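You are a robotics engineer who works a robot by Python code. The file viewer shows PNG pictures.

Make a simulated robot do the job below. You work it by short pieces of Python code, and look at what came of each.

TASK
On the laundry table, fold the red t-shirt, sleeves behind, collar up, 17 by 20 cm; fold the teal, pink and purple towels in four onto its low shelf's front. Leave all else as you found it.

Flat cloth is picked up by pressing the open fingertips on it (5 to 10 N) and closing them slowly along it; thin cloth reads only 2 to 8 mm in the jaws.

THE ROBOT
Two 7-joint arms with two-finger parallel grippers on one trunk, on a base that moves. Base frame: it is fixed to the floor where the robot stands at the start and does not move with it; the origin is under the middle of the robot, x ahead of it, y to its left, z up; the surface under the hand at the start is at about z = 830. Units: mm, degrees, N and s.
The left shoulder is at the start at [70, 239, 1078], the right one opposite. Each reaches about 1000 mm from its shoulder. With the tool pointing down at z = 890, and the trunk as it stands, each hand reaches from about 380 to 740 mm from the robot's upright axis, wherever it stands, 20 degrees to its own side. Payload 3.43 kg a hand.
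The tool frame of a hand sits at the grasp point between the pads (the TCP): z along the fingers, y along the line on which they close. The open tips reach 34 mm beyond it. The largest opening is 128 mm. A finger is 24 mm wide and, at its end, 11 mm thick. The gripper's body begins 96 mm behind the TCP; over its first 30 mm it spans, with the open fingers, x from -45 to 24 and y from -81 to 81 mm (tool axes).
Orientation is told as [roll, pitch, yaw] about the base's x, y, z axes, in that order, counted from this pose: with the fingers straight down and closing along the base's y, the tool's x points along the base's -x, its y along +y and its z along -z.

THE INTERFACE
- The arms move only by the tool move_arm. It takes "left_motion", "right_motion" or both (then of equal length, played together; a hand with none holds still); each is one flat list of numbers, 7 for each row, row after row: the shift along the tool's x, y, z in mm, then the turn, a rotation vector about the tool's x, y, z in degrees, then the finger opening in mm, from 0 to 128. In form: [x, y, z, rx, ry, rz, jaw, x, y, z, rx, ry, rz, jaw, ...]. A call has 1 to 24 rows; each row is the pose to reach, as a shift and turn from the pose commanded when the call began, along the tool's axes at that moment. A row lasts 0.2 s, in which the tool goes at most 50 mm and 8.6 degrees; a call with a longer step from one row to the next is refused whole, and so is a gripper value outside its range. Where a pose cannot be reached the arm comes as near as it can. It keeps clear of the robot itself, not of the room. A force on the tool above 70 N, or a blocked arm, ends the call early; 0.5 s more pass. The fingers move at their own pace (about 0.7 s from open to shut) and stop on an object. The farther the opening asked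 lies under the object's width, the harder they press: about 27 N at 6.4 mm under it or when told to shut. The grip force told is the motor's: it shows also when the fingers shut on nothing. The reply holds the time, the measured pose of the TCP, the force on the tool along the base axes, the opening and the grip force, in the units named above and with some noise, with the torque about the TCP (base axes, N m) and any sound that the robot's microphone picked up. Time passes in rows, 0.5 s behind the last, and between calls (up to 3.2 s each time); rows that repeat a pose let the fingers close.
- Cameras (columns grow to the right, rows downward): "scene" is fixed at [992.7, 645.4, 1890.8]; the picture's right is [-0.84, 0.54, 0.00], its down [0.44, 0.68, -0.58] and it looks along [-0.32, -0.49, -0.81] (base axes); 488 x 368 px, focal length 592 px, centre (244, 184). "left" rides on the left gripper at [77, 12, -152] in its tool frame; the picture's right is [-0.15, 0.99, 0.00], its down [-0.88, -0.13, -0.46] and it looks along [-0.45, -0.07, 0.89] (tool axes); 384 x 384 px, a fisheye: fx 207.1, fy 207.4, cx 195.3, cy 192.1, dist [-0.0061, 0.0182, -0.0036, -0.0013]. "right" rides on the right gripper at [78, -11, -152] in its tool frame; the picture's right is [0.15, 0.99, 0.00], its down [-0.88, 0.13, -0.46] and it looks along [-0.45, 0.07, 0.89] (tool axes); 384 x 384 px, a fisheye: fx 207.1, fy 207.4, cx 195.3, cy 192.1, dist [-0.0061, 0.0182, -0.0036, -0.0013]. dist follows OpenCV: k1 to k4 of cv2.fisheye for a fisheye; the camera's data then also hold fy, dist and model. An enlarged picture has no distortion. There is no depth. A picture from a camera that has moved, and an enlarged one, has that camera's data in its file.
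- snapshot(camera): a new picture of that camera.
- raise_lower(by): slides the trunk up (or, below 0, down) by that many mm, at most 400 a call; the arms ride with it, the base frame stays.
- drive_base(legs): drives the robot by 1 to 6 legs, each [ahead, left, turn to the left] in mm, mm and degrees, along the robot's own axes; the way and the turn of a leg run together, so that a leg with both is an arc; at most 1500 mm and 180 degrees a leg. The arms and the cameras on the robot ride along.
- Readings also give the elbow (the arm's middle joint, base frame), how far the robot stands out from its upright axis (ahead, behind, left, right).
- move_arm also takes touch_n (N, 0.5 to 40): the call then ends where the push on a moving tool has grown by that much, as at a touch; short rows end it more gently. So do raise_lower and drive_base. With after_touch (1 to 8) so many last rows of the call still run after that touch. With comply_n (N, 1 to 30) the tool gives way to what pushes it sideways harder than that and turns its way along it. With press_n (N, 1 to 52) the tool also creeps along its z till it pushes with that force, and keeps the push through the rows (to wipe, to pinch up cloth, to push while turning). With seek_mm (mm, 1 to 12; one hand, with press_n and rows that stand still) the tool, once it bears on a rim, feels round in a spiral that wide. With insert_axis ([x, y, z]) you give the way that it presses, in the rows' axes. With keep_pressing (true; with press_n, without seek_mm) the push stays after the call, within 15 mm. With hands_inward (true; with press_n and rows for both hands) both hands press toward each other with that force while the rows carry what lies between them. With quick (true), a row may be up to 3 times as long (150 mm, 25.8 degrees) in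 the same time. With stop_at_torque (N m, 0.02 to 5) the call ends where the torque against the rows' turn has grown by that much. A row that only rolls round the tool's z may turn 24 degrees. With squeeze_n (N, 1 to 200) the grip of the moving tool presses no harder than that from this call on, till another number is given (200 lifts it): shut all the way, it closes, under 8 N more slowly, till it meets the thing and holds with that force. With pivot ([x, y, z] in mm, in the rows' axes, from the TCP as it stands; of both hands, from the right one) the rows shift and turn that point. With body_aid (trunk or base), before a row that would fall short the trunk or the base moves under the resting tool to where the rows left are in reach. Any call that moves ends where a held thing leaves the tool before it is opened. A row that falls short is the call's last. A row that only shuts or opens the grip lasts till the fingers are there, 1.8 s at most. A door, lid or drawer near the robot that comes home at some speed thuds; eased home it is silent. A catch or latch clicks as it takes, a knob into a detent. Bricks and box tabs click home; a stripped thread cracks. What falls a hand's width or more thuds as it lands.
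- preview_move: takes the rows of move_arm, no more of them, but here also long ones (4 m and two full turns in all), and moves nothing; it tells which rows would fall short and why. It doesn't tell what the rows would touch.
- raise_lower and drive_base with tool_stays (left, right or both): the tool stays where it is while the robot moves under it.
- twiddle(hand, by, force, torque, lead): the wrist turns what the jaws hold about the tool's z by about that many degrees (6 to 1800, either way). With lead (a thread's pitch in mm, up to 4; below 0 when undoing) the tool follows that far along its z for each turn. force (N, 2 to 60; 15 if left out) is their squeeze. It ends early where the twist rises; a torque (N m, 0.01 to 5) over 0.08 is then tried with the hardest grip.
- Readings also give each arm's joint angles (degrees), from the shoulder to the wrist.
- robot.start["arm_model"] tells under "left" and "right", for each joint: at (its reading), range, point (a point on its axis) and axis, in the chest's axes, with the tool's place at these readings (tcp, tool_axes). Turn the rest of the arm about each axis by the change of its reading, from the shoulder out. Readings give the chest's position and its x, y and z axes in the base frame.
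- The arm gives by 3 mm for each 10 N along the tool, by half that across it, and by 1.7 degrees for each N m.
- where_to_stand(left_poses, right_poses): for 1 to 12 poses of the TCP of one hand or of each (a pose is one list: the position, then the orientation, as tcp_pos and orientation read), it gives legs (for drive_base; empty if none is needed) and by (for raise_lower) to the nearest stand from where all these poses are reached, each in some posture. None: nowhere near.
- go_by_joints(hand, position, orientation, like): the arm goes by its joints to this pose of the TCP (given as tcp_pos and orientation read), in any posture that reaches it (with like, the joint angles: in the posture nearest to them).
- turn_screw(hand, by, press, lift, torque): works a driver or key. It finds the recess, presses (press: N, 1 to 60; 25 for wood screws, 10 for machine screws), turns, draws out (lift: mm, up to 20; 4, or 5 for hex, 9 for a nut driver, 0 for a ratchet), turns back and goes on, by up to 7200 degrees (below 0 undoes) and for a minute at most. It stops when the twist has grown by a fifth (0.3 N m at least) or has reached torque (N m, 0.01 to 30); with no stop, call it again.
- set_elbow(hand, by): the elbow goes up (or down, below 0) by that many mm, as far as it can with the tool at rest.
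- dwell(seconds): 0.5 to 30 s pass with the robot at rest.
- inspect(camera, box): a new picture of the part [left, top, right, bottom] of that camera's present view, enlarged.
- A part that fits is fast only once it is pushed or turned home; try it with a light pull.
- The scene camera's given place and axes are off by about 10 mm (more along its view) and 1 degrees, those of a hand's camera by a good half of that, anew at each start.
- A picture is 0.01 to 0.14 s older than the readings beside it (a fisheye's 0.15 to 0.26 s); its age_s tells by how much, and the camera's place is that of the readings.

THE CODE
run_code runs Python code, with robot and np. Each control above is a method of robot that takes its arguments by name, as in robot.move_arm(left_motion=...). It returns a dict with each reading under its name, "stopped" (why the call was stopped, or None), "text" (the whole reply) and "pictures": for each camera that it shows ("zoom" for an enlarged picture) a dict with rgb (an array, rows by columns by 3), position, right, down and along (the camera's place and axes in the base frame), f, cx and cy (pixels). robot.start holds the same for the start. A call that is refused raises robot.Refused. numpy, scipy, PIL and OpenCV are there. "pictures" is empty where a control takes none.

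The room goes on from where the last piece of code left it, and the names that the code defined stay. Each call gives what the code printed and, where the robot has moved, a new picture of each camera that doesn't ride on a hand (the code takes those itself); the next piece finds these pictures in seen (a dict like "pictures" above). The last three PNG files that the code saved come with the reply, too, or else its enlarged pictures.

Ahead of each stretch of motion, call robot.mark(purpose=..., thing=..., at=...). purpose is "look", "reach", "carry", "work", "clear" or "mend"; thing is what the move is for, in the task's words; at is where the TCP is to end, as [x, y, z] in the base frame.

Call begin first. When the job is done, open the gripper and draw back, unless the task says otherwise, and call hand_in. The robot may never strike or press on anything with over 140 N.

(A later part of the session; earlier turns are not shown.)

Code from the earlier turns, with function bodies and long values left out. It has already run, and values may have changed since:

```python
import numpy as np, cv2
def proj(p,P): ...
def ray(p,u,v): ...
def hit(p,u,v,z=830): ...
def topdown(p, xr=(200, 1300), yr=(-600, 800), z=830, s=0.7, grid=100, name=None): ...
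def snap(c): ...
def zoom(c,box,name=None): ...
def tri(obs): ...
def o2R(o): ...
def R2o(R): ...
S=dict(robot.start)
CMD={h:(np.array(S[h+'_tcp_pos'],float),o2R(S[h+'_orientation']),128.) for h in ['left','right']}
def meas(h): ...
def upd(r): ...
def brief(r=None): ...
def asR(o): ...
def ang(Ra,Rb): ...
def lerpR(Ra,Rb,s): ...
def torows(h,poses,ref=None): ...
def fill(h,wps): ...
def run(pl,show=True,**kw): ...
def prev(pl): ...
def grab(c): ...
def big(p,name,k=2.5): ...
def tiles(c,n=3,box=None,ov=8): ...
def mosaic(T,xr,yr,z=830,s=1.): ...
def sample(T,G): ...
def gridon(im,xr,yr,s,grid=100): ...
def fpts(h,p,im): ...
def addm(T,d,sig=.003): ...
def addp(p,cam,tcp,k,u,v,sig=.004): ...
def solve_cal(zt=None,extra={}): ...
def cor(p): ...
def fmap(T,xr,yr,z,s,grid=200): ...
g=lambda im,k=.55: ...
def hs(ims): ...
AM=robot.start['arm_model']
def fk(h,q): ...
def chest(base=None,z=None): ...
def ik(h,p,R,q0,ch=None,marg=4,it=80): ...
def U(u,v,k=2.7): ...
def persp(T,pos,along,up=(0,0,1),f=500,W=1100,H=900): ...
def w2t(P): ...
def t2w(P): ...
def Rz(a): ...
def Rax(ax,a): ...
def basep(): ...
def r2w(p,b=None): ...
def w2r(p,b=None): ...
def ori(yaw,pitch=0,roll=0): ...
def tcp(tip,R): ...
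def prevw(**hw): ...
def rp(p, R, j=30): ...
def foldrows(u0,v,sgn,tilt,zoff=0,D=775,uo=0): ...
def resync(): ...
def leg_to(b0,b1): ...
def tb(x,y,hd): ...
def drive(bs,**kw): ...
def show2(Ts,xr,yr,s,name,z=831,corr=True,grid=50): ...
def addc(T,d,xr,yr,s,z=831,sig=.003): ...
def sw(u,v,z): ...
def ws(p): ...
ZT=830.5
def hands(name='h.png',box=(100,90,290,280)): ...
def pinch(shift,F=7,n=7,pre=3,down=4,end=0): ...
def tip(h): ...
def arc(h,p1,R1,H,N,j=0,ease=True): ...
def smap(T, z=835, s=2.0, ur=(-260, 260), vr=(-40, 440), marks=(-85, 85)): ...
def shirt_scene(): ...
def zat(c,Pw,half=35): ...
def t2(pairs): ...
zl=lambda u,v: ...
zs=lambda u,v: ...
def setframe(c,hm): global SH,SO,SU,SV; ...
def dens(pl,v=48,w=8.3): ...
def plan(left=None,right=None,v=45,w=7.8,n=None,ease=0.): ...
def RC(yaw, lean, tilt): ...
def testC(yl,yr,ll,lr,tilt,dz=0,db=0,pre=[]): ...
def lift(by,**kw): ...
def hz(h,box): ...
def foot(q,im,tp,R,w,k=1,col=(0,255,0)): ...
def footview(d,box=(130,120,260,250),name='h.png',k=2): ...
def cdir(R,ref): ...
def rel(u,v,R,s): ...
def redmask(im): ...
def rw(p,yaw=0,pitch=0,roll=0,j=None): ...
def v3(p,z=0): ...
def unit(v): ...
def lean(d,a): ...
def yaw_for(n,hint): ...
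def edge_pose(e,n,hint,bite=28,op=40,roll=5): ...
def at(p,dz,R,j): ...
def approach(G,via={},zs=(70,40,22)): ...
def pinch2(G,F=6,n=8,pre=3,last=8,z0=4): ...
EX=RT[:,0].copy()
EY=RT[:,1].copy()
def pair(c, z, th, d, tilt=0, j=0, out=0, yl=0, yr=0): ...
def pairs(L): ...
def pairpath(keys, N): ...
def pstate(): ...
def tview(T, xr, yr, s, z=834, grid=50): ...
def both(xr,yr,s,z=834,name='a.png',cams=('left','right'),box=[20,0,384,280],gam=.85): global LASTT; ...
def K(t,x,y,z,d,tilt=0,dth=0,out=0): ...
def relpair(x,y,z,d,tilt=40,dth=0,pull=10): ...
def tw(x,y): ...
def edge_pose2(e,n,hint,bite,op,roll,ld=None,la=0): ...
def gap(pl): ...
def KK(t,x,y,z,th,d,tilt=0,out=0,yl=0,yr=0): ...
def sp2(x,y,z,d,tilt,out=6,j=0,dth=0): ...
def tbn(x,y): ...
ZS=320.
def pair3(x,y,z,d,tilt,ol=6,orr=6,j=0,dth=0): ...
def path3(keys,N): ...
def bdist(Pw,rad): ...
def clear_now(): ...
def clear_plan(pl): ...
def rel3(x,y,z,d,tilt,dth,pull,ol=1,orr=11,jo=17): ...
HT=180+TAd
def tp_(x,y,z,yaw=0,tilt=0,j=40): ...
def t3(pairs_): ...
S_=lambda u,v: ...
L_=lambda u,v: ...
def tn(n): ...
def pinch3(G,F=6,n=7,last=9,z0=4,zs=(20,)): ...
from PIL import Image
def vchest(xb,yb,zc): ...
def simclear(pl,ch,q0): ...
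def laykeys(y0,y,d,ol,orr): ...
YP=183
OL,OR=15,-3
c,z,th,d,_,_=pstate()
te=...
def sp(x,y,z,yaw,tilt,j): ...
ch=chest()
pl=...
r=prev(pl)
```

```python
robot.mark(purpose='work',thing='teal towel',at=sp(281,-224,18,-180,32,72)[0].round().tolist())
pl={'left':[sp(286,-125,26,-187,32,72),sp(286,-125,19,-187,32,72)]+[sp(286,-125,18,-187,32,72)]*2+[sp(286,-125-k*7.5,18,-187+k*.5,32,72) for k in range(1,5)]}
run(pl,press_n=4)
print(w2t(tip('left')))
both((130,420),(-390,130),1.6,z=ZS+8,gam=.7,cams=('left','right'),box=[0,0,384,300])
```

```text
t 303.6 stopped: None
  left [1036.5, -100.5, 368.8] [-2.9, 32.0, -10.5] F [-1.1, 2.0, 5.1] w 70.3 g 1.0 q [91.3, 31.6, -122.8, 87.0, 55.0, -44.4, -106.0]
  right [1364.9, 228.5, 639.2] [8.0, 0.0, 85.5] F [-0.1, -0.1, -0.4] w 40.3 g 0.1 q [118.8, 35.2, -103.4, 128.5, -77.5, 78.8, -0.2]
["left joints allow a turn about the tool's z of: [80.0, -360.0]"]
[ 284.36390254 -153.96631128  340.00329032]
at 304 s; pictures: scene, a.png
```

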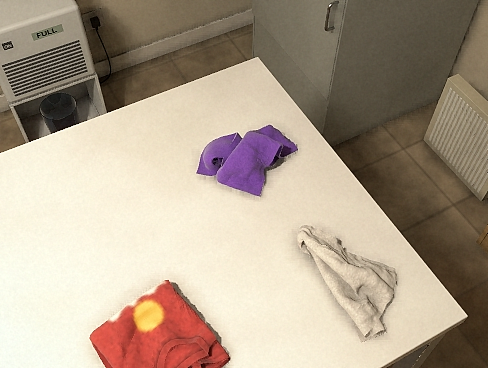

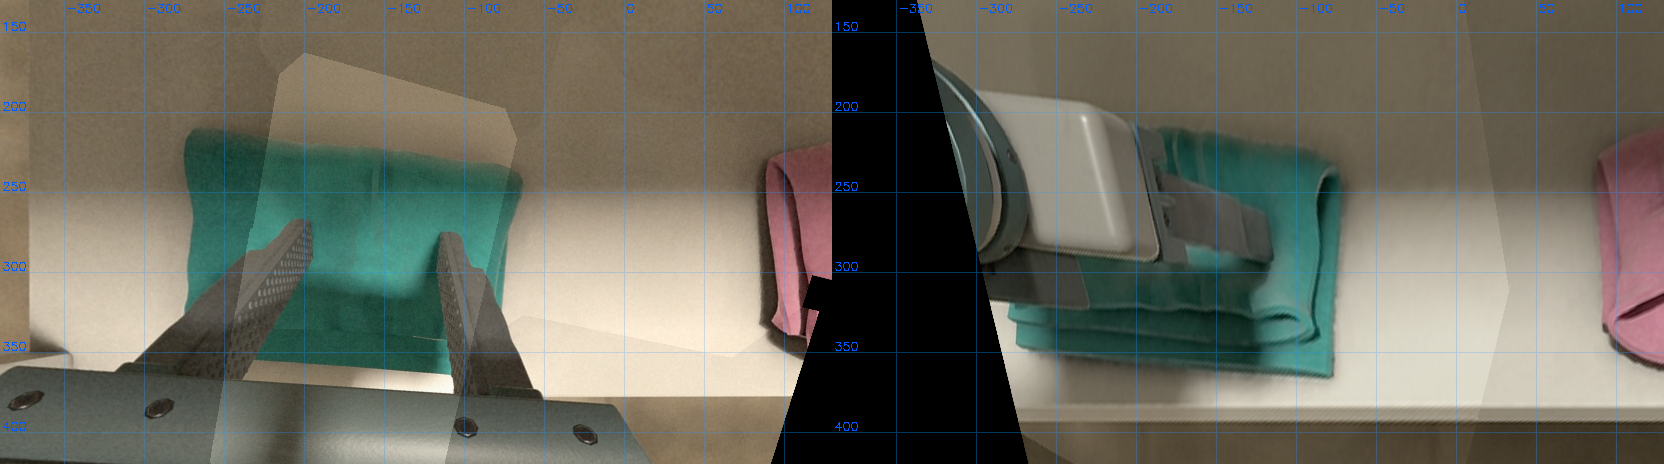

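```python
pl={'left':[sp(284.4-k*.5,-154-k*70/6,20,-185+k*5/6,32,72) for k in range(1,7)]}
clear_plan(pl)
run(pl,press_n=4)
print(w2t(tip('left'))); clear_now()
both((130,420),(-390,130),1.6,z=ZS+8,gam=.7,cams=('left','right'),box=[0,0,384,300])
```

```text
left hand [165  35 425  66] forearm [127  66 464 201] (top, left leg, right leg, shelf)
t 305.6 stopped: None
  left [1029.5, -169.6, 368.8] [-0.1, 32.0, -4.3] F [-0.3, 2.5, 4.4] w 69.9 g 0.1 q [91.2, 38.0, -122.7, 86.0, 57.0, -41.2, -108.4]
  right [1364.9, 228.5, 639.3] [8.0, 0.0, 85.5] F [-0.2, 0.2, -0.3] w 40.3 g 0.0 q [118.8, 35.2, -103.4, 128.5, -77.5, 78.8, -0.2]
["left joints allow a turn about the tool's z of: [80.0, -360.0]"]
[ 282.8808094  -223.6952399   339.96640865]
left hand [166, 36, 481, 66] forearm [134, 67, 521, 201] elbow_t [ 648. -411.  747.]
right hand [133, 500, 189, 409] forearm [189, 556, 224, 557] elbow_t [681. 531. 928.]
at 306 s; pictures: scene, a.png
```

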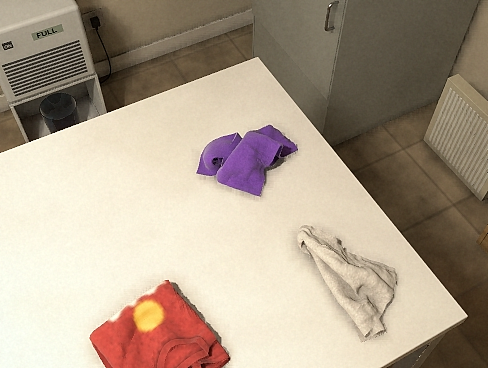

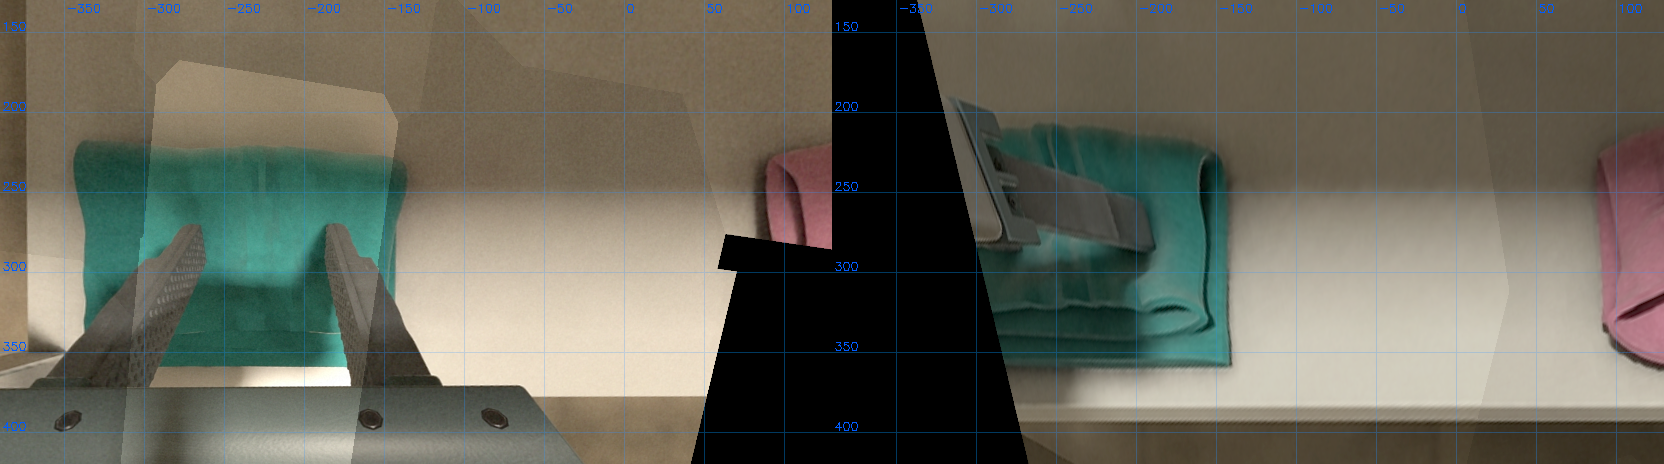

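```python
q=zoom('scene',[186,112,312,207]); q['cam']='scene'
Image.fromarray(cv2.resize(g(q['rgb'],.6),None,fx=2.4,fy=2.4,interpolation=cv2.INTER_CUBIC)).save('s.png'); print(q['rgb'].shape)
QS=q
Image.fromarray(g(tview([q],(-360,-60),(-240,20),3.2,z=842),.6)).save('a.png')
```

```text
(368, 488, 3)
at 306 s; pictures: s.png, a.png
```

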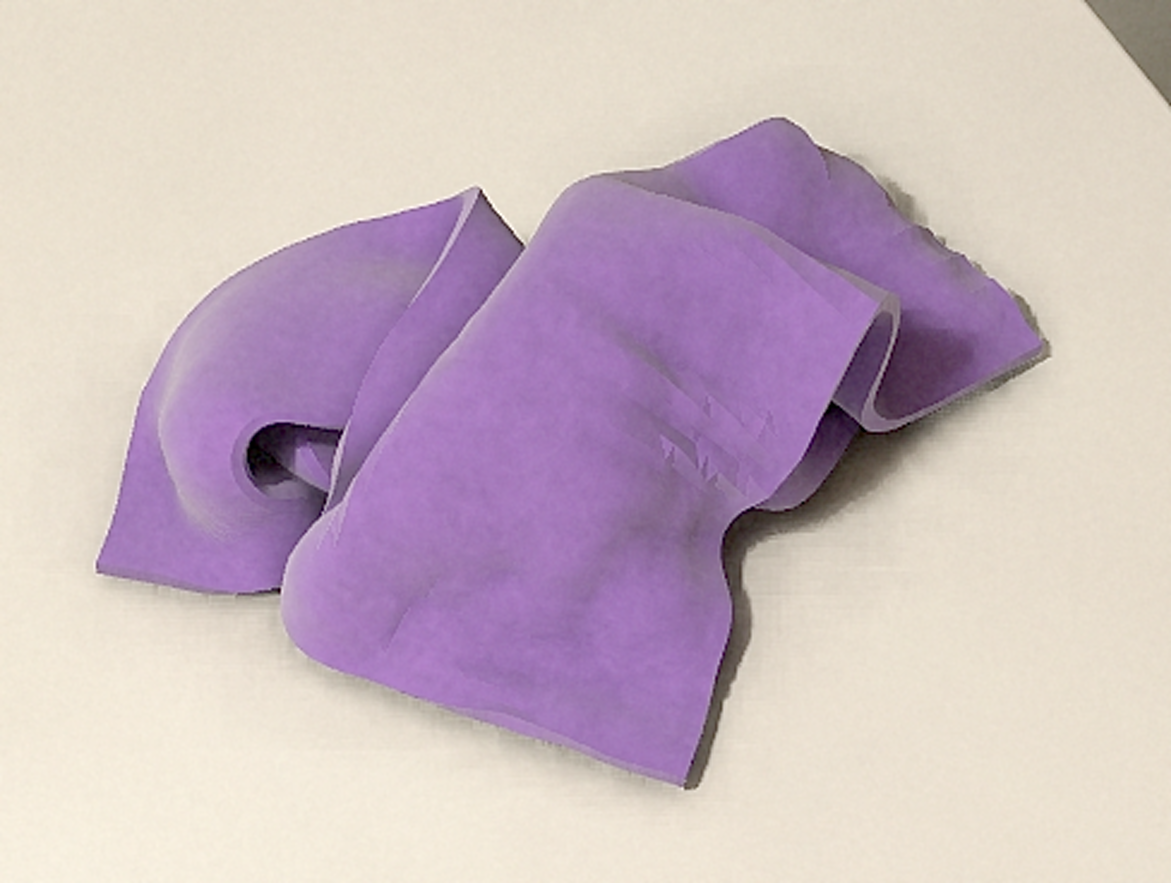

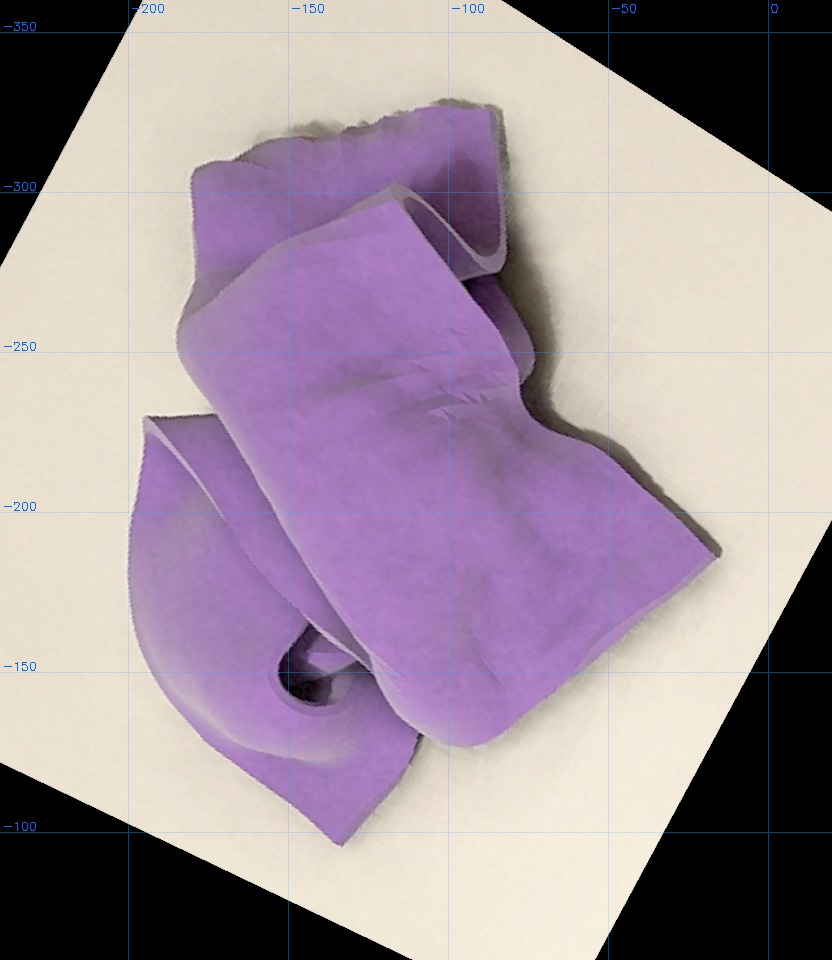

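```python
def tv(a,b): return a*EX+b*EY
eD=np.array([-303,-85.]); nD=tv(0,-1); eA=np.array([-202,-32.]); nA=tv(.74,-.67)
def GP(lD,lA):
    return {'left':edge_pose2(tw(*eD),nD[:2],-4.5,27,38,5,tv(1,0),lD),'right':edge_pose2(tw(*eA),nA[:2],43.5,27,38,5,tv(.67,.74),lA)}
def vch(xb,yb,zc,dh=0):
    b=tbn(xb,yb); R=Rz(b[2]+dh); return (np.array([b[0],b[1],zc])+R@np.array([5.5,0,0]),R)
q0={'left':[81.4,-14.7,-97.9,39.0,88.9,-87.0,-126.1],'right':[111.5,28.1,-113.9,60,-79.2,70.6,20]}
for xb,yb,zc,dh in[(630,60,1250,0),(630,60,1150,0),(630,30,1250,-8),(630,30,1150,-8),(630,0,1150,-15),(600,30,1150,-8),(630,-20,1100,-20)]:
    ch=vch(xb,yb,zc,dh); res={}
    for h in('left','right'):
        for l in range(0,50,2):
            p,R,j,d_=GP(l,l)[h]; q,e,el=ik(h,tcp(p,R),R,q0[h],ch=ch,it=150)
            if e<.5 and q[3]>22: res[h]=(l,q.round().tolist()); break
    print(xb,yb,zc,dh,res)
print(AM['left']['range'])
```

```text
630 60 1250 0 {'left': (30, [78.0, 4.0, -101.0, 28.0, 73.0, -50.0, -143.0]), 'right': (24, [78.0, -7.0, -102.0, 27.0, -73.0, 53.0, -20.0])}
630 60 1150 0 {'left': (26, [86.0, 5.0, -98.0, 30.0, 78.0, -62.0, -148.0]), 'right': (20, [87.0, -7.0, -102.0, 29.0, -71.0, 64.0, -16.0])}
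630 30 1250 -8 {'left': (22, [79.0, 10.0, -99.0, 28.0, 78.0, -58.0, -147.0]), 'right': (32, [75.0, -11.0, -97.0, 25.0, -73.0, 48.0, -29.0])}
630 30 1150 -8 {'left': (18, [86.0, 10.0, -97.0, 27.0, 82.0, -70.0, -151.0]), 'right': (26, [85.0, -13.0, -99.0, 25.0, -71.0, 60.0, -23.0])}
630 0 1150 -15 {'left': (12, [87.0, 15.0, -96.0, 24.0, 86.0, -76.0, -153.0]), 'right': (34, [83.0, -15.0, -95.0, 27.0, -71.0, 53.0, -29.0])}
600 30 1150 -8 {'left': (12, [87.0, 12.0, -97.0, 30.0, 85.0, -76.0, -151.0]), 'right': (18, [87.0, -15.0, -102.0, 25.0, -71.0, 67.0, -19.0])}
630 -20 1100 -20 {'left': (8, [91.0, 19.0, -96.0, 24.0, 88.0, -83.0, -154.0]), 'right': (38, [85.0, -18.0, -91.0, 26.0, -69.0, 55.0, -34.0])}
[[-66.0, 170.0], [-23.0, 147.0], [-147.0, 147.0], [2.0, 144.0], [-164.0, 164.0], [-115.0, 115.0], [-172.0, 172.0]]
at 306 s; pictures: none, as the robot has not moved
```

```python
pl={'left':[sp(284,-224,30,-180,32,72)]}
c0=CMD['left']; CMD['left']=pl['left'][0]
p2=plan(left=[sp(305,-212,62,-180,32,68),sp(450,-150,150,-180,26,52),sp(590,-105,285,-180,12,40)]); CMD['left']=c0
pl['left']+=p2['left']
clear_plan(pl); r=prev(pl)
if 'every row is in reach' in r['text']:
    robot.mark(purpose='clear',thing='teal towel',at=pl['left'][-1][0].round().tolist())
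    run(dens(pl)); clear_now()
    both((130,420),(-390,390),.98,z=ZS+8,gam=.7,cams=('left','right'),box=[0,0,384,300])
```

```text
left hand [ 92  35 425  76] forearm [113  67 471 211] (top, left leg, right leg, shelf)
every row is in reach
t 308.6 stopped: None
  left [1334.1, -76.0, 637.5] [-0.1, 12.1, -4.5] F [-0.2, -0.3, -0.4] w 39.2 g 0.0 q [124.2, 41.6, -110.4, 132.5, 98.6, -75.3, -92.9]
  right [1364.7, 228.3, 639.0] [8.0, 0.0, 85.5] F [-0.5, 0.2, -0.3] w 40.3 g 0.1 q [118.8, 35.2, -103.4, 128.4, -77.4, 78.8, -0.3]
["left joints allow a turn about the tool's z of: [80.0, -270.0]"]
left hand [127, 269, 432, 405] forearm [198, 260, 476, 557] elbow_t [ 714. -431.  939.]
right hand [133, 500, 189, 409] forearm [188, 555, 224, 557] elbow_t [681. 531. 928.]
at 309 s; pictures: scene, a.png
```

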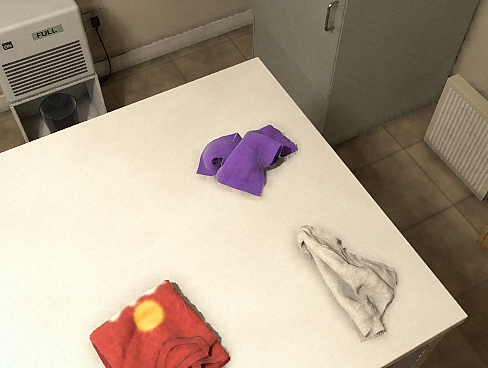

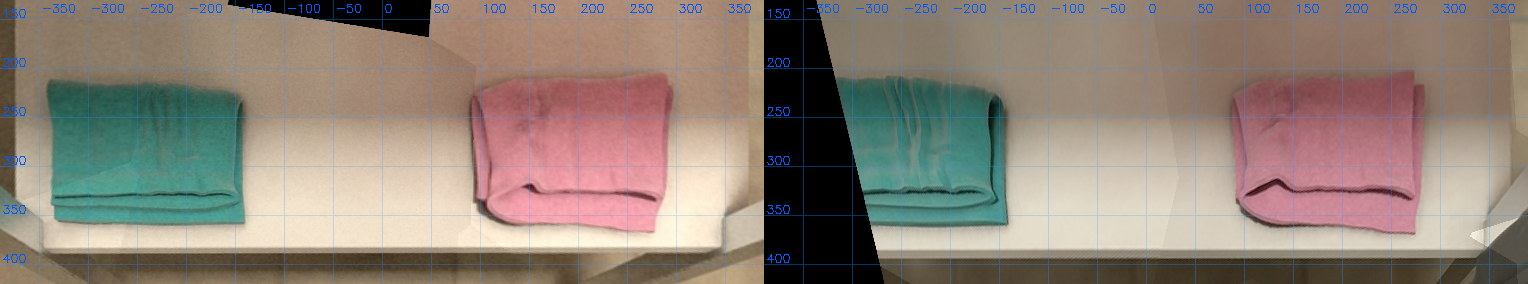

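```python
robot.mark(purpose='reach',thing='purple towel',at=t2w([150,-110,1037]).round().tolist())
lift(400); clear_now()
if tip('left')[2]>ZT+120 and tip('right')[2]>ZT+120:
    r=drive([tbn(632,55)]); clear_now(); print(r['text'][-400:])
```

```text
t 314.0 stopped: None
  left [1332.8, -75.7, 1036.4] [0.0, 12.0, -4.5] F [-0.4, 0.4, -0.2] w 39.2 g 0.0 q [124.3, 41.5, -110.6, 132.5, 98.6, -75.1, -92.8]
  right [1364.8, 228.8, 1037.9] [8.0, 0.0, 85.5] F [-0.7, 0.2, -0.5] w 40.3 g 0.1 q [119.1, 35.2, -103.7, 128.7, -77.4, 78.5, -0.2]
chest [1820.0, 60.8, 1156.0]
left hand [303, 409, 544, 772] forearm [449, 524, 649, 931] elbow_t [ 715. -430. 1339.]
right hand [308, 634, 368, 776] forearm [449, 714, 498, 933] elbow_t [ 682.  531. 1329.]
legs [[442.3, 15.4, 0.3]]
t 317.6 stopped: None
  left [890.8, -60.7, 1036.7] [0.0, 12.0, -3.9] F [-0.9, 0.6, 0.2] w 39.2 g 0.1 q [124.4, 41.6, -110.6, 132.5, 98.7, -75.1, -92.9]
  right [919.5, 244.3, 1038.2] [7.9, 0.0, 86.1] F [0.1, 0.1, -0.4] w 40.3 g 0.1 q [119.1, 35.2, -103.7, 128.6, -77.3, 78.5, -0.2]
base [1382.0, 81.9, 175.9] want [1381.5   82.1  175.5] table frame [633.  55.   0.] out [540.0, 300.0, 580.0, 540.0]
left hand [231, 380, 530, 741] forearm [386, 459, 630, 896] elbow_t [ 277. -449. 1339.]
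right hand [233, 601, 355, 743] forearm [390, 675, 457, 900] elbow_t [ 234.  512. 1329.]
h: 40.3
right_gripper_force: 0.1
right_joint angles: [119.1, 35.2, -103.7, 128.6, -77.3, 78.5, -0.2]
right_elbow: [1021.0, 569.0, 1329.0]
trunk travel left (down, up): [-636.0, 304.0]
robot x, y, heading: [1382.0, 81.9, 175.9]
stands out: [540.0, 300.0, 580.0, 540.0]
chest position: [1376.7, 81.0, 1155.9]
chest axes: [[-0.9972, 0.0743, -0.0042], [-0.0743, -0.9972, -0.0002], [-0.0042, 0.0001, 1.0]]
at 318 s; pictures: scene
```

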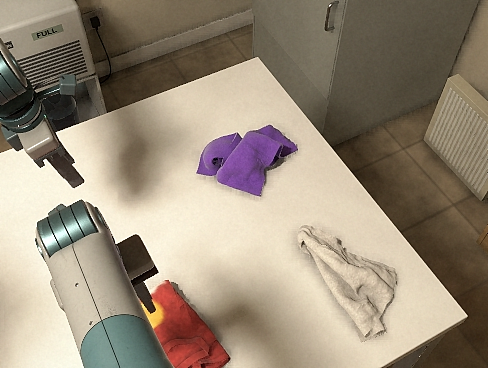

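```python
G=GP(28,22)
Wp={h:[at(p+tv(35,0 if h=='left' else 20),115,R,j)] for h,(p,R,j,d_) in G.items()}
pl=plan(**Wp,ease=.3)
r=prev(pl); print(gap(pl)); clear_plan(pl)
ch=chest(); simclear({h:pl[h]+[at(G[h][0],0,G[h][1],38)] for h in pl},ch,{h:S[h+'_joint angles'] for h in pl})
print(prevw(**{h:[pl[h][-1],at(G[h][0],0,G[h][1],38)] for h in pl}))
if 'every row is in reach' in r['text']:
    robot.mark(purpose='reach',thing='purple towel',at=pl['left'][-1][0].round().tolist())
    run(dens(pl))
    both((-360,-60),(-240,20),2.8,z=838,gam=.6); hands(box=(50,50,334,334))
```

```text
every row is in reach
[95, 79, 64, 51, 40, 31, 23, 16, 6, -4, -14]
left hand [164 394 535 674] forearm [301 415 629 811] (top, left leg, right leg, shelf)
right hand [168 573 374 678] forearm [309 668 394 819] (top, left leg, right leg, shelf)
   left hand [ 49 394 535 559] forearm [186 360 599 696] err 0.1 q [  89.    4. -112.   32.   88.  -55. -144.]
   right hand [ 53 563 374 563] forearm [198 618 337 708] err 0.1 q [  87.   -3. -100.   35.  -74.   61.  -14.]
left hand would fall short: row 2 (row 2: the arm would meet the other arm; short by 112.0 mm and 0.0 degrees; another posture of the arm reaches the last pose; with body_aid the robot looks for a place from which the rows are in reach)
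right hand would fall short: row 2 (row 2: the arm would meet the other arm; short by 113.0 mm and 0.0 degrees; another posture of the arm reaches the last pose; with body_aid the robot looks for a place from which the rows are in reach)
t 321.0 stopped: None
  left [491.5, 6.2, 975.7] [-5.0, 27.7, -4.7] F [-0.7, -0.2, 0.7] w 39.2 g 0.0 q [102.0, 13.0, -112.7, 56.2, 87.3, -63.1, -132.6]
  right [592.6, 83.7, 976.7] [-5.1, 22.1, 43.4] F [-0.8, 0.0, 0.1] w 37.4 g 0.1 q [97.6, 7.3, -98.7, 58.3, -75.2, 65.0, 0.4]
["left joints allow a turn about the tool's z of: [30.0, -300.0]", "right joints allow a turn about the tool's z of: [180.0, 0.0]"]
at 321 s; pictures: scene, a.png, h.png
```

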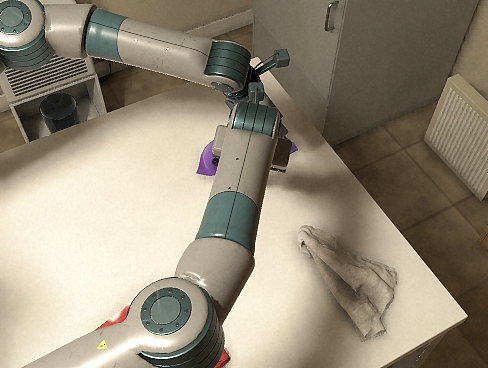

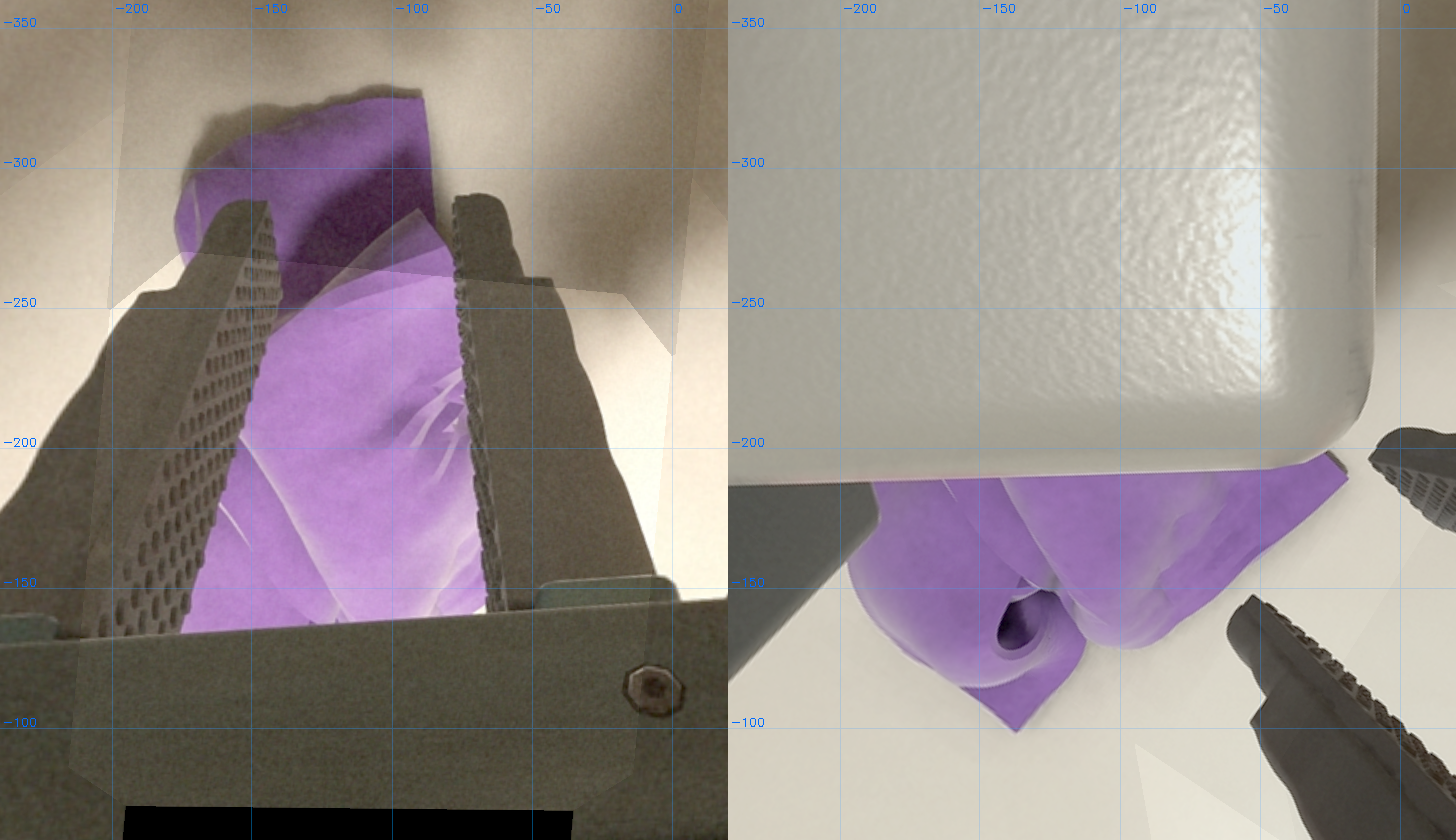

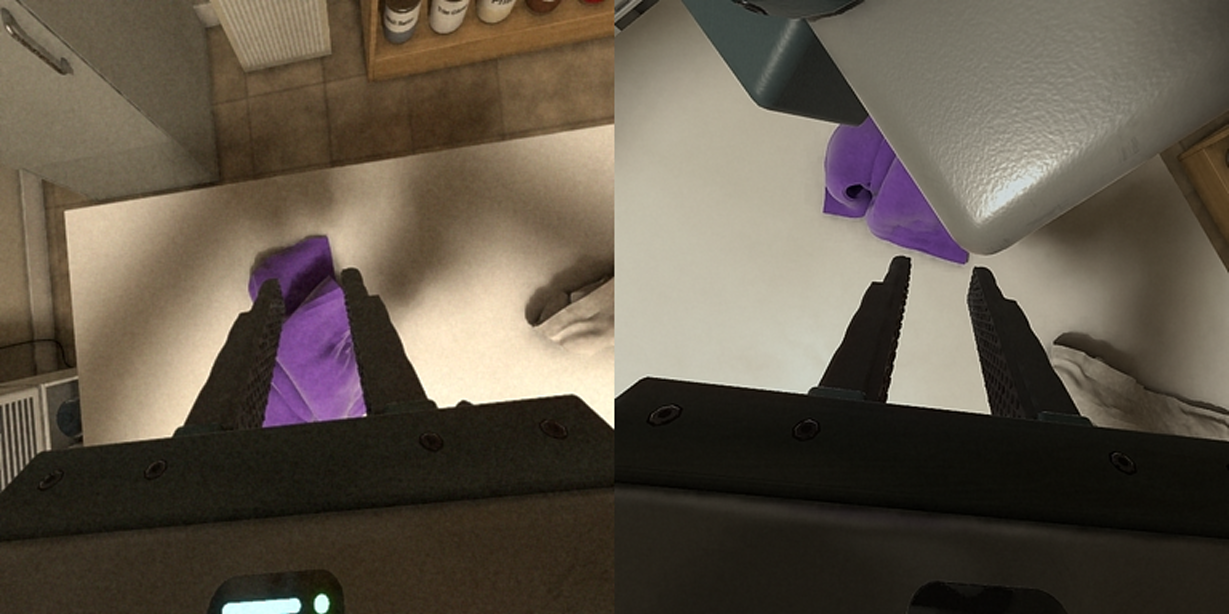

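```python
eD=np.array([-307,-87.]); nD=tv(0.06,-1); eA=np.array([-200,-32.5]); nA=tv(.74,-.67)
def GP(lD,lA,rD=4,rA=5,nA=nA,eA=eA):
    nA_=np.array(nA); dA=np.cross([0,0,1],nA_); dA=dA if dA@EX>0 else -dA
    return {'left':edge_pose2(tw(*eD),nD[:2],-4.5,28,39,rD,tv(1,.06),lD),'right':edge_pose2(tw(*eA),nA_[:2],43.5,28,39,rA,dA,lA)}
for lD,lA in[(26,22),(26,30),(24,34),(26,38),(24,42)]:
    G=GP(lD,lA)
    a={h:[at(p,3,R,j),at(p+d_,3,R,j)] for h,(p,R,j,d_) in G.items()}
    print(lD,lA,gap(a), prevw(**{h:[at(p,60,R,j)]+a[h] for h,(p,R,j,d_) in G.items()})[:330])
print(gap({h:[CMD[h]] for h in CMD}))
```

```text
26 22 [-36, -33] left hand would fall short: row 1 (row 1: the arm would meet the other arm; short by 58.0 mm and 3.0 degrees; another posture of the arm reaches the last pose; with body_aid the robot looks for a place from which the rows are in reach)
right hand would fall short: row 1 (row 1: the arm would meet the other arm; short by 57.0 mm 
26 30 [-17, -11] left hand would fall short: row 1 (row 1: the arm would meet the other arm; short by 63.0 mm and 4.0 degrees; another posture of the arm reaches the last pose; with body_aid the robot looks for a place from which the rows are in reach)
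24 34 [-1, 7] every row is in reach
26 38 [9, 16] every row is in reach
24 42 [27, 36] every row is in reach
[-14]
at 321 s; pictures: scene
```

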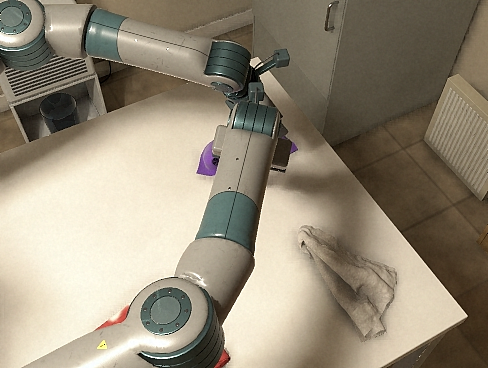

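```python
cA=np.array([-188.5,-18.]); uA=np.array([-.69,-.725]); eA=cA+19*uA; nA=tv(.725,-.69)
GA={'right':edge_pose2(tw(*eA),nA[:2],43.5,29,40,5,tv(.69,.725),21)}
p,R,j,d_=GA['right']; pL,RL,jL=CMD['left']
PL=pL+tv(0,-80)+[0,0,10]
pl={'left':[(pL+(PL-pL)*s,RL,39) for s in(.25,.55,.8,.95,1)],
    'right':[at(p+tv(35,20)*a,z,R,j) for a,z in((.9,108),(.65,90),(.3,64),(.05,40),(0,24))]}
print(gap(pl), gap({'left':[pl['left'][-1]]*2,'right':[at(p,0,R,j),at(p+d_,0,R,j)]})); r=prev(pl)
if 'every row is in reach' in r['text'] and min(gap(pl))>-8:
    robot.mark(purpose='reach',thing='purple towel',at=at(p,0,R,j)[0].round().tolist())
    run(dens(pl))
    footview({'right':(p+[0,0,4],R,j)},box=(100,90,290,280))
```

```text
[4, 4, 9, 14, 17] [21, 10]
every row is in reach
t 323.5 stopped: None
  left [485.7, -73.6, 985.3] [-5.0, 27.7, -4.7] F [-0.7, 1.5, 0.8] w 39.2 g 0.1 q [103.2, 20.9, -112.7, 59.4, 87.7, -62.2, -137.6]
  right [557.9, 65.0, 886.2] [-4.8, 21.1, 42.0] F [-0.5, -0.1, 0.8] w 40.3 g 0.0 q [89.2, -1.5, -99.4, 40.2, -76.2, 62.7, -7.9]
["left joints allow a turn about the tool's z of: [30.0, -310.0]", "right joints allow a turn about the tool's z of: [180.0, -160.0]"]
at 323 s; pictures: scene, h.png
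```

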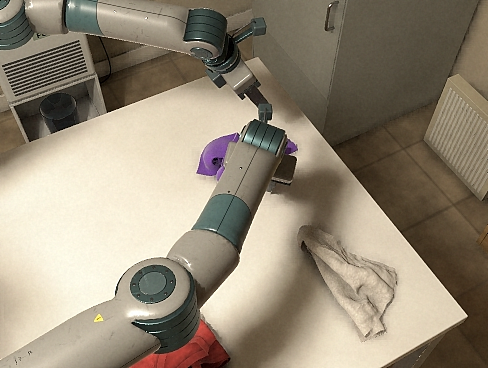

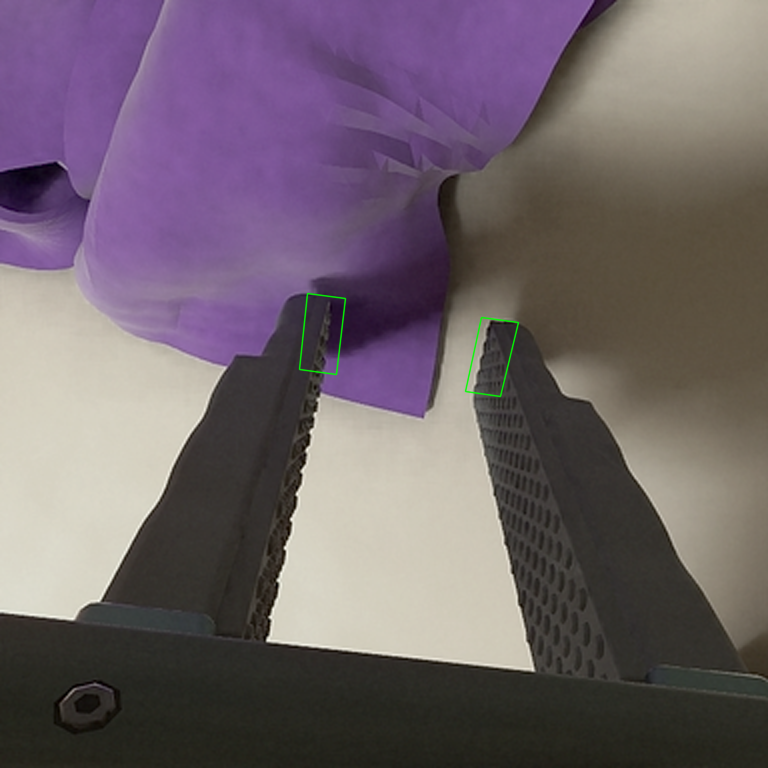

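```python
pinch3(GA,F=6,n=7,last=9,z0=7,zs=())
q=zoom('right',(110,100,280,270)); Image.fromarray(cv2.resize(g(q['rgb'],.7),None,fx=2,fy=2,interpolation=cv2.INTER_CUBIC)).save('h.png')
print(w2t(tip('right'))-[0,0,ZT])
```

```text
t 326.5 stopped: None
  left [486.0, -73.3, 985.7] [-5.0, 27.7, -4.7] F [-1.1, 0.6, 0.2] w 39.2 g 0.1 q [103.1, 20.9, -112.7, 59.3, 87.7, -62.2, -137.6]
  right [567.2, 53.5, 869.5] [-4.6, 21.0, 42.0] F [-1.1, 1.1, 5.6] w 4.4 g 23.4 q [88.3, -1.7, -100.3, 42.5, -77.5, 60.9, -5.2]
["right joints allow a turn about the tool's z of: [180.0, -160.0]"]
[-183.90223012  -48.22166594    7.36050948]
at 327 s; pictures: scene, h.png
```

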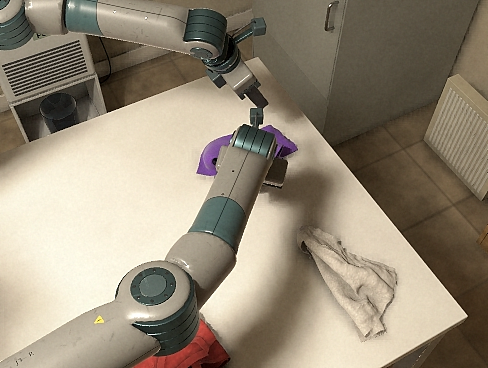

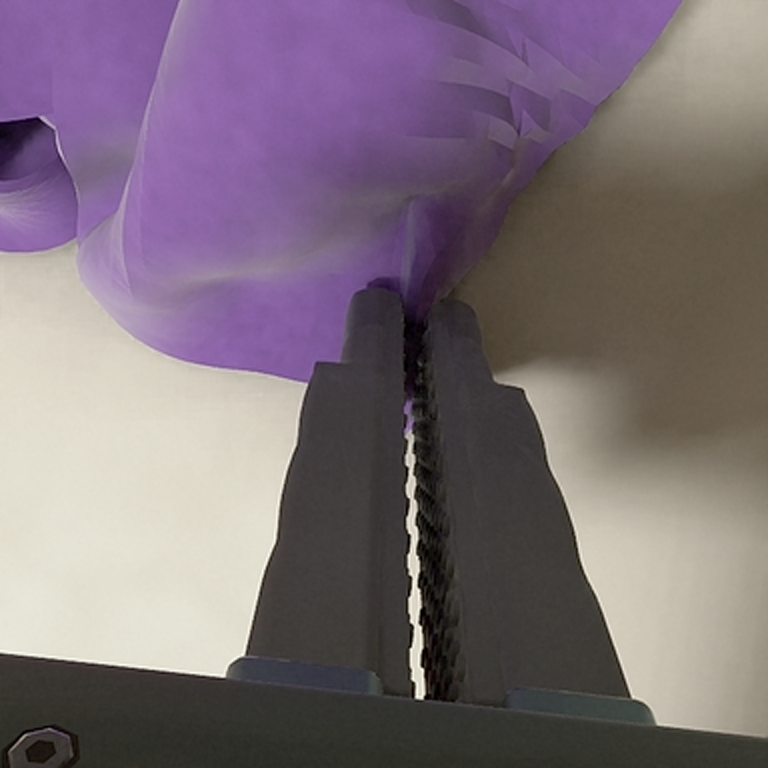

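```python
def Rg(yaw,roll,ln):
    e=np.array([np.cos(np.radians(yaw)),np.sin(np.radians(yaw)),0]); n=np.array([e[1],-e[0],0])
    return lean(e,ln)@lean(n,-roll)@ori(yaw)
print(ang(Rg(42,5,21),CMD['right'][1]))
WR=[at(tw(-165,-42),32,Rg(38,5,21),0),at(tw(-110,-32),48,Rg(24,5,19),0),at(tw(-58,-26),46,Rg(12,5,17),0)]
WL=[at(tw(-268,-165),122,CMD['left'][1],39),at(tw(-268,-135),110,Rg(0,5,25),39),at(tw(-270,-98),85,Rg(3,5,22),39)]
pl=plan(left=WL,right=WR,v=24); print(gap(pl)); r=prev(pl)
if 'every row is in reach' in r['text'] and min(gap(pl))>5:
    robot.mark(purpose='work',thing='purple towel',at=pl['right'][-1][0].round().tolist())
    run(dens(pl))
    both((-360,-30),(-240,20),2.6,z=836,gam=.6); hands(box=(70,70,314,314))
```

```text
0.40000000000000324
[-3, -11, -6, 13, 28, 38]
every row is in reach
at 327 s; pictures: scene
```

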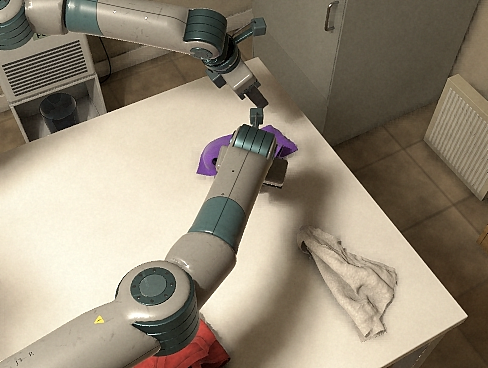

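```python
WR=[at(tw(-160,-34),24,Rg(38,5,22),0),at(tw(-110,-26),42,Rg(24,5,20),0),at(tw(-58,-24),46,Rg(12,5,17),0)]
a=plan(right=WR,n=7); b=plan(left=WL[1:],n=5)
pl={'right':a['right']+[a['right'][-1]],'left':[CMD['left']]*3+b['left']}
print(gap(pl)); r=prev(pl)
if 'every row is in reach' in r['text'] and min(gap(pl))>5:
    robot.mark(purpose='work',thing='purple towel',at=pl['right'][-1][0].round().tolist())
    run(dens(pl))
    both((-360,-30),(-240,20),2.6,z=836,gam=.6); hands(box=(70,70,314,314))
```

```text
[22, 30, 35, 28, 30, 40, 46, 39]
every row is in reach
t 329.4 stopped: None
  left [485.7, 4.0, 947.2] [-5.1, 21.9, 2.9] F [-0.5, -0.1, 0.7] w 39.2 g 0.2 q [97.5, 7.2, -110.4, 41.9, 90.4, -69.7, -135.0]
  right [698.1, 62.4, 906.8] [-5.4, 16.9, 11.8] F [-0.7, 0.1, 0.4] w 4.4 g 23.0 q [101.0, 8.6, -110.0, 86.0, -90.6, 59.6, 62.1]
["left joints allow a turn about the tool's z of: [30.0, -310.0]", "right joints allow a turn about the tool's z of: [110.0, -230.0]"]
at 329 s; pictures: scene, a.png, h.png
```

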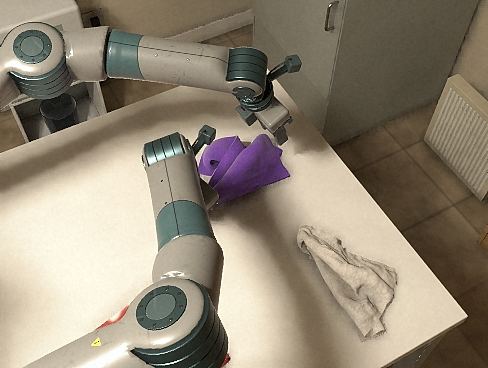

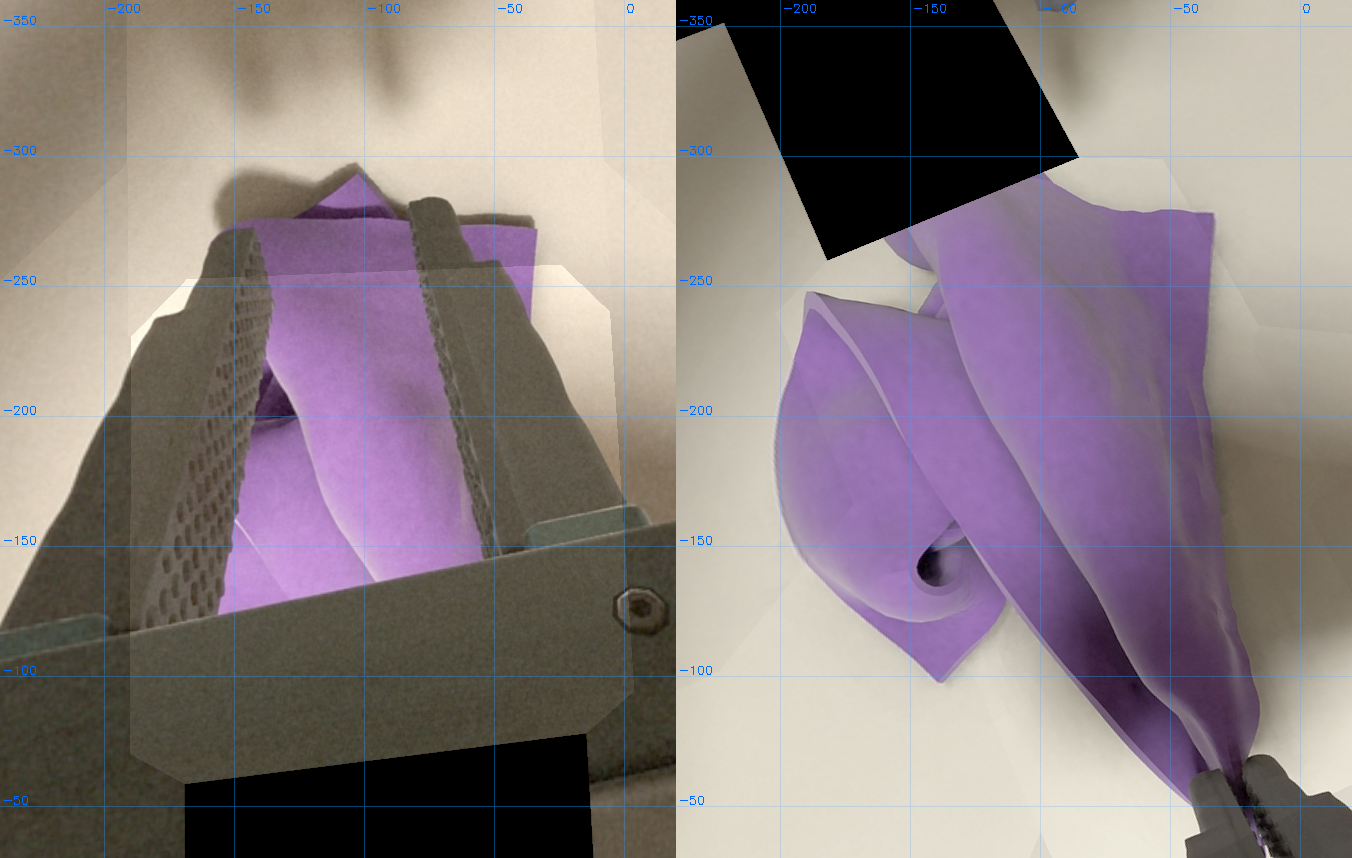

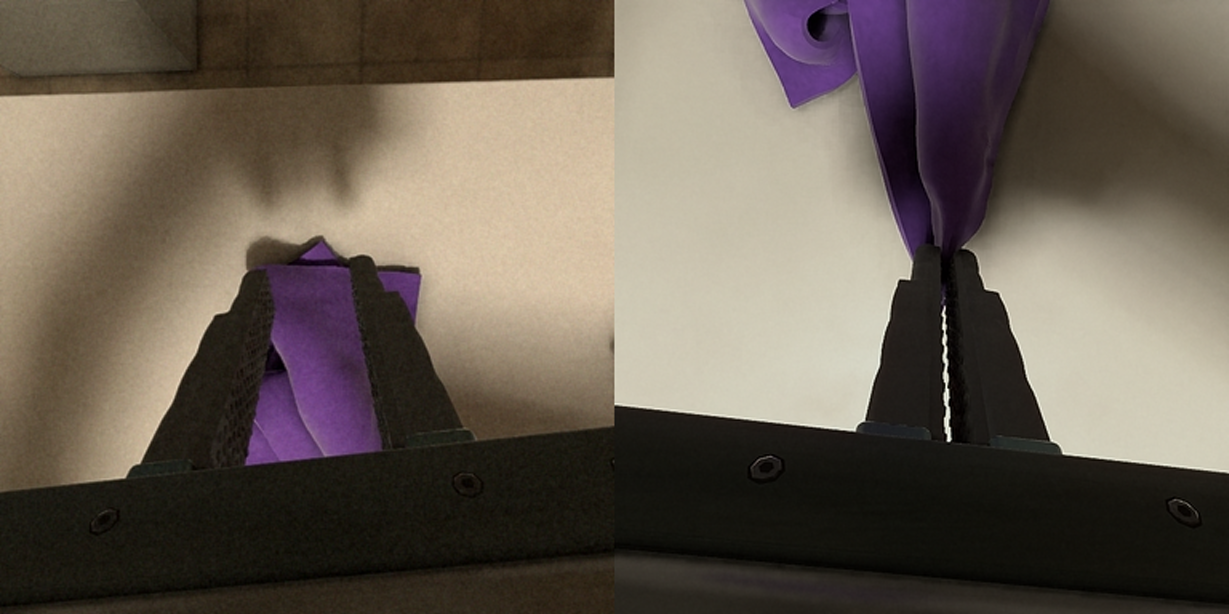

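```python
GD={'left':edge_pose2(tw(-258,-35),tv(-.05,-1)[:2],-4.5,27,38,6,tv(1,-.05),20)}
p,R,j,d_=GD['left']
pl=approach(GD,zs=(55,36,24)); 
print(gap({'left':pl['left']+[at(p,0,R,j),at(p+d_,0,R,j)],'right':[CMD['right']]*(len(pl['left'])+2)})); r=prev({'left':pl['left']+[at(p,0,R,j)]})
if 'every row is in reach' in r['text']:
    robot.mark(purpose='reach',thing='purple towel',at=at(p,0,R,j)[0].round().tolist())
    run(dens(pl))
    footview({'left':(p+[0,0,4],R,j)},box=(100,90,290,280))
```

```text
[22, 8, 1, -2, -3, 0]
left hand would fall short: row 4, 5 (row 4: the arm would meet the other arm; short by 14.0 mm and 0.0 degrees; the last pose is in reach with the trunk moved by -50.0 mm; with body_aid the robot looks for a place from which the rows are in reach)
at 329 s; pictures: scene
```

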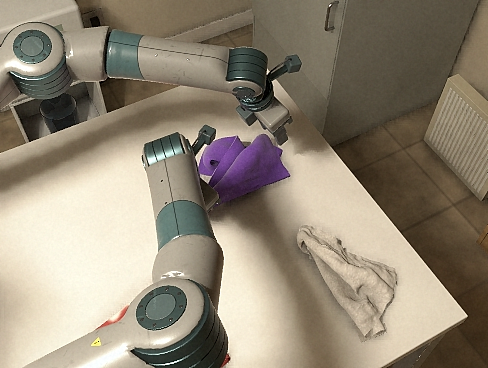

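```python
GD={'left':edge_pose2(tw(-258,-35),tv(-.05,-1)[:2],-4.5,27,38,6,tv(1,-.05),19)}
p,R,j,d_=GD['left']
pl=approach(GD,zs=(55,36,24)); N=len(pl['left'])
pl['right']=[at(tw(-58,-24),46-8*min(1,(k+1)/(N-1)),Rg(12,5,17+10*min(1,(k+1)/(N-1))),0) for k in range(N)]
chk={'left':pl['left']+[at(p,0,R,j),at(p+d_,0,R,j)],'right':pl['right']+[pl['right'][-1]]*2}
print(gap(chk)); r=prev(chk)
if 'every row is in reach' in r['text'] and min(gap(chk))>10:
    robot.mark(purpose='reach',thing='purple towel',at=at(p,0,R,j)[0].round().tolist())
    run(dens(pl))
    footview({'left':(p+[0,0,4],R,j)},box=(100,90,290,280))
```

```text
[36, 37, 43, 40, 38, 42]
every row is in reach
t 331.3 stopped: None
  left [500.9, 56.3, 886.5] [-6.0, 18.7, -7.3] F [-0.7, -0.3, 0.4] w 39.2 g 0.0 q [92.7, 2.5, -110.9, 38.2, 92.1, -66.8, -143.8]
  right [702.8, 63.5, 896.7] [-5.2, 26.7, 12.1] F [-0.8, 0.2, 0.5] w 4.4 g 23.2 q [102.1, 10.3, -113.9, 95.3, -106.4, 53.5, 76.3]
["left joints allow a turn about the tool's z of: [20.0, -320.0]", "right joints allow a turn about the tool's z of: [140.0, -250.0]"]
at 331 s; pictures: scene, h.png
```

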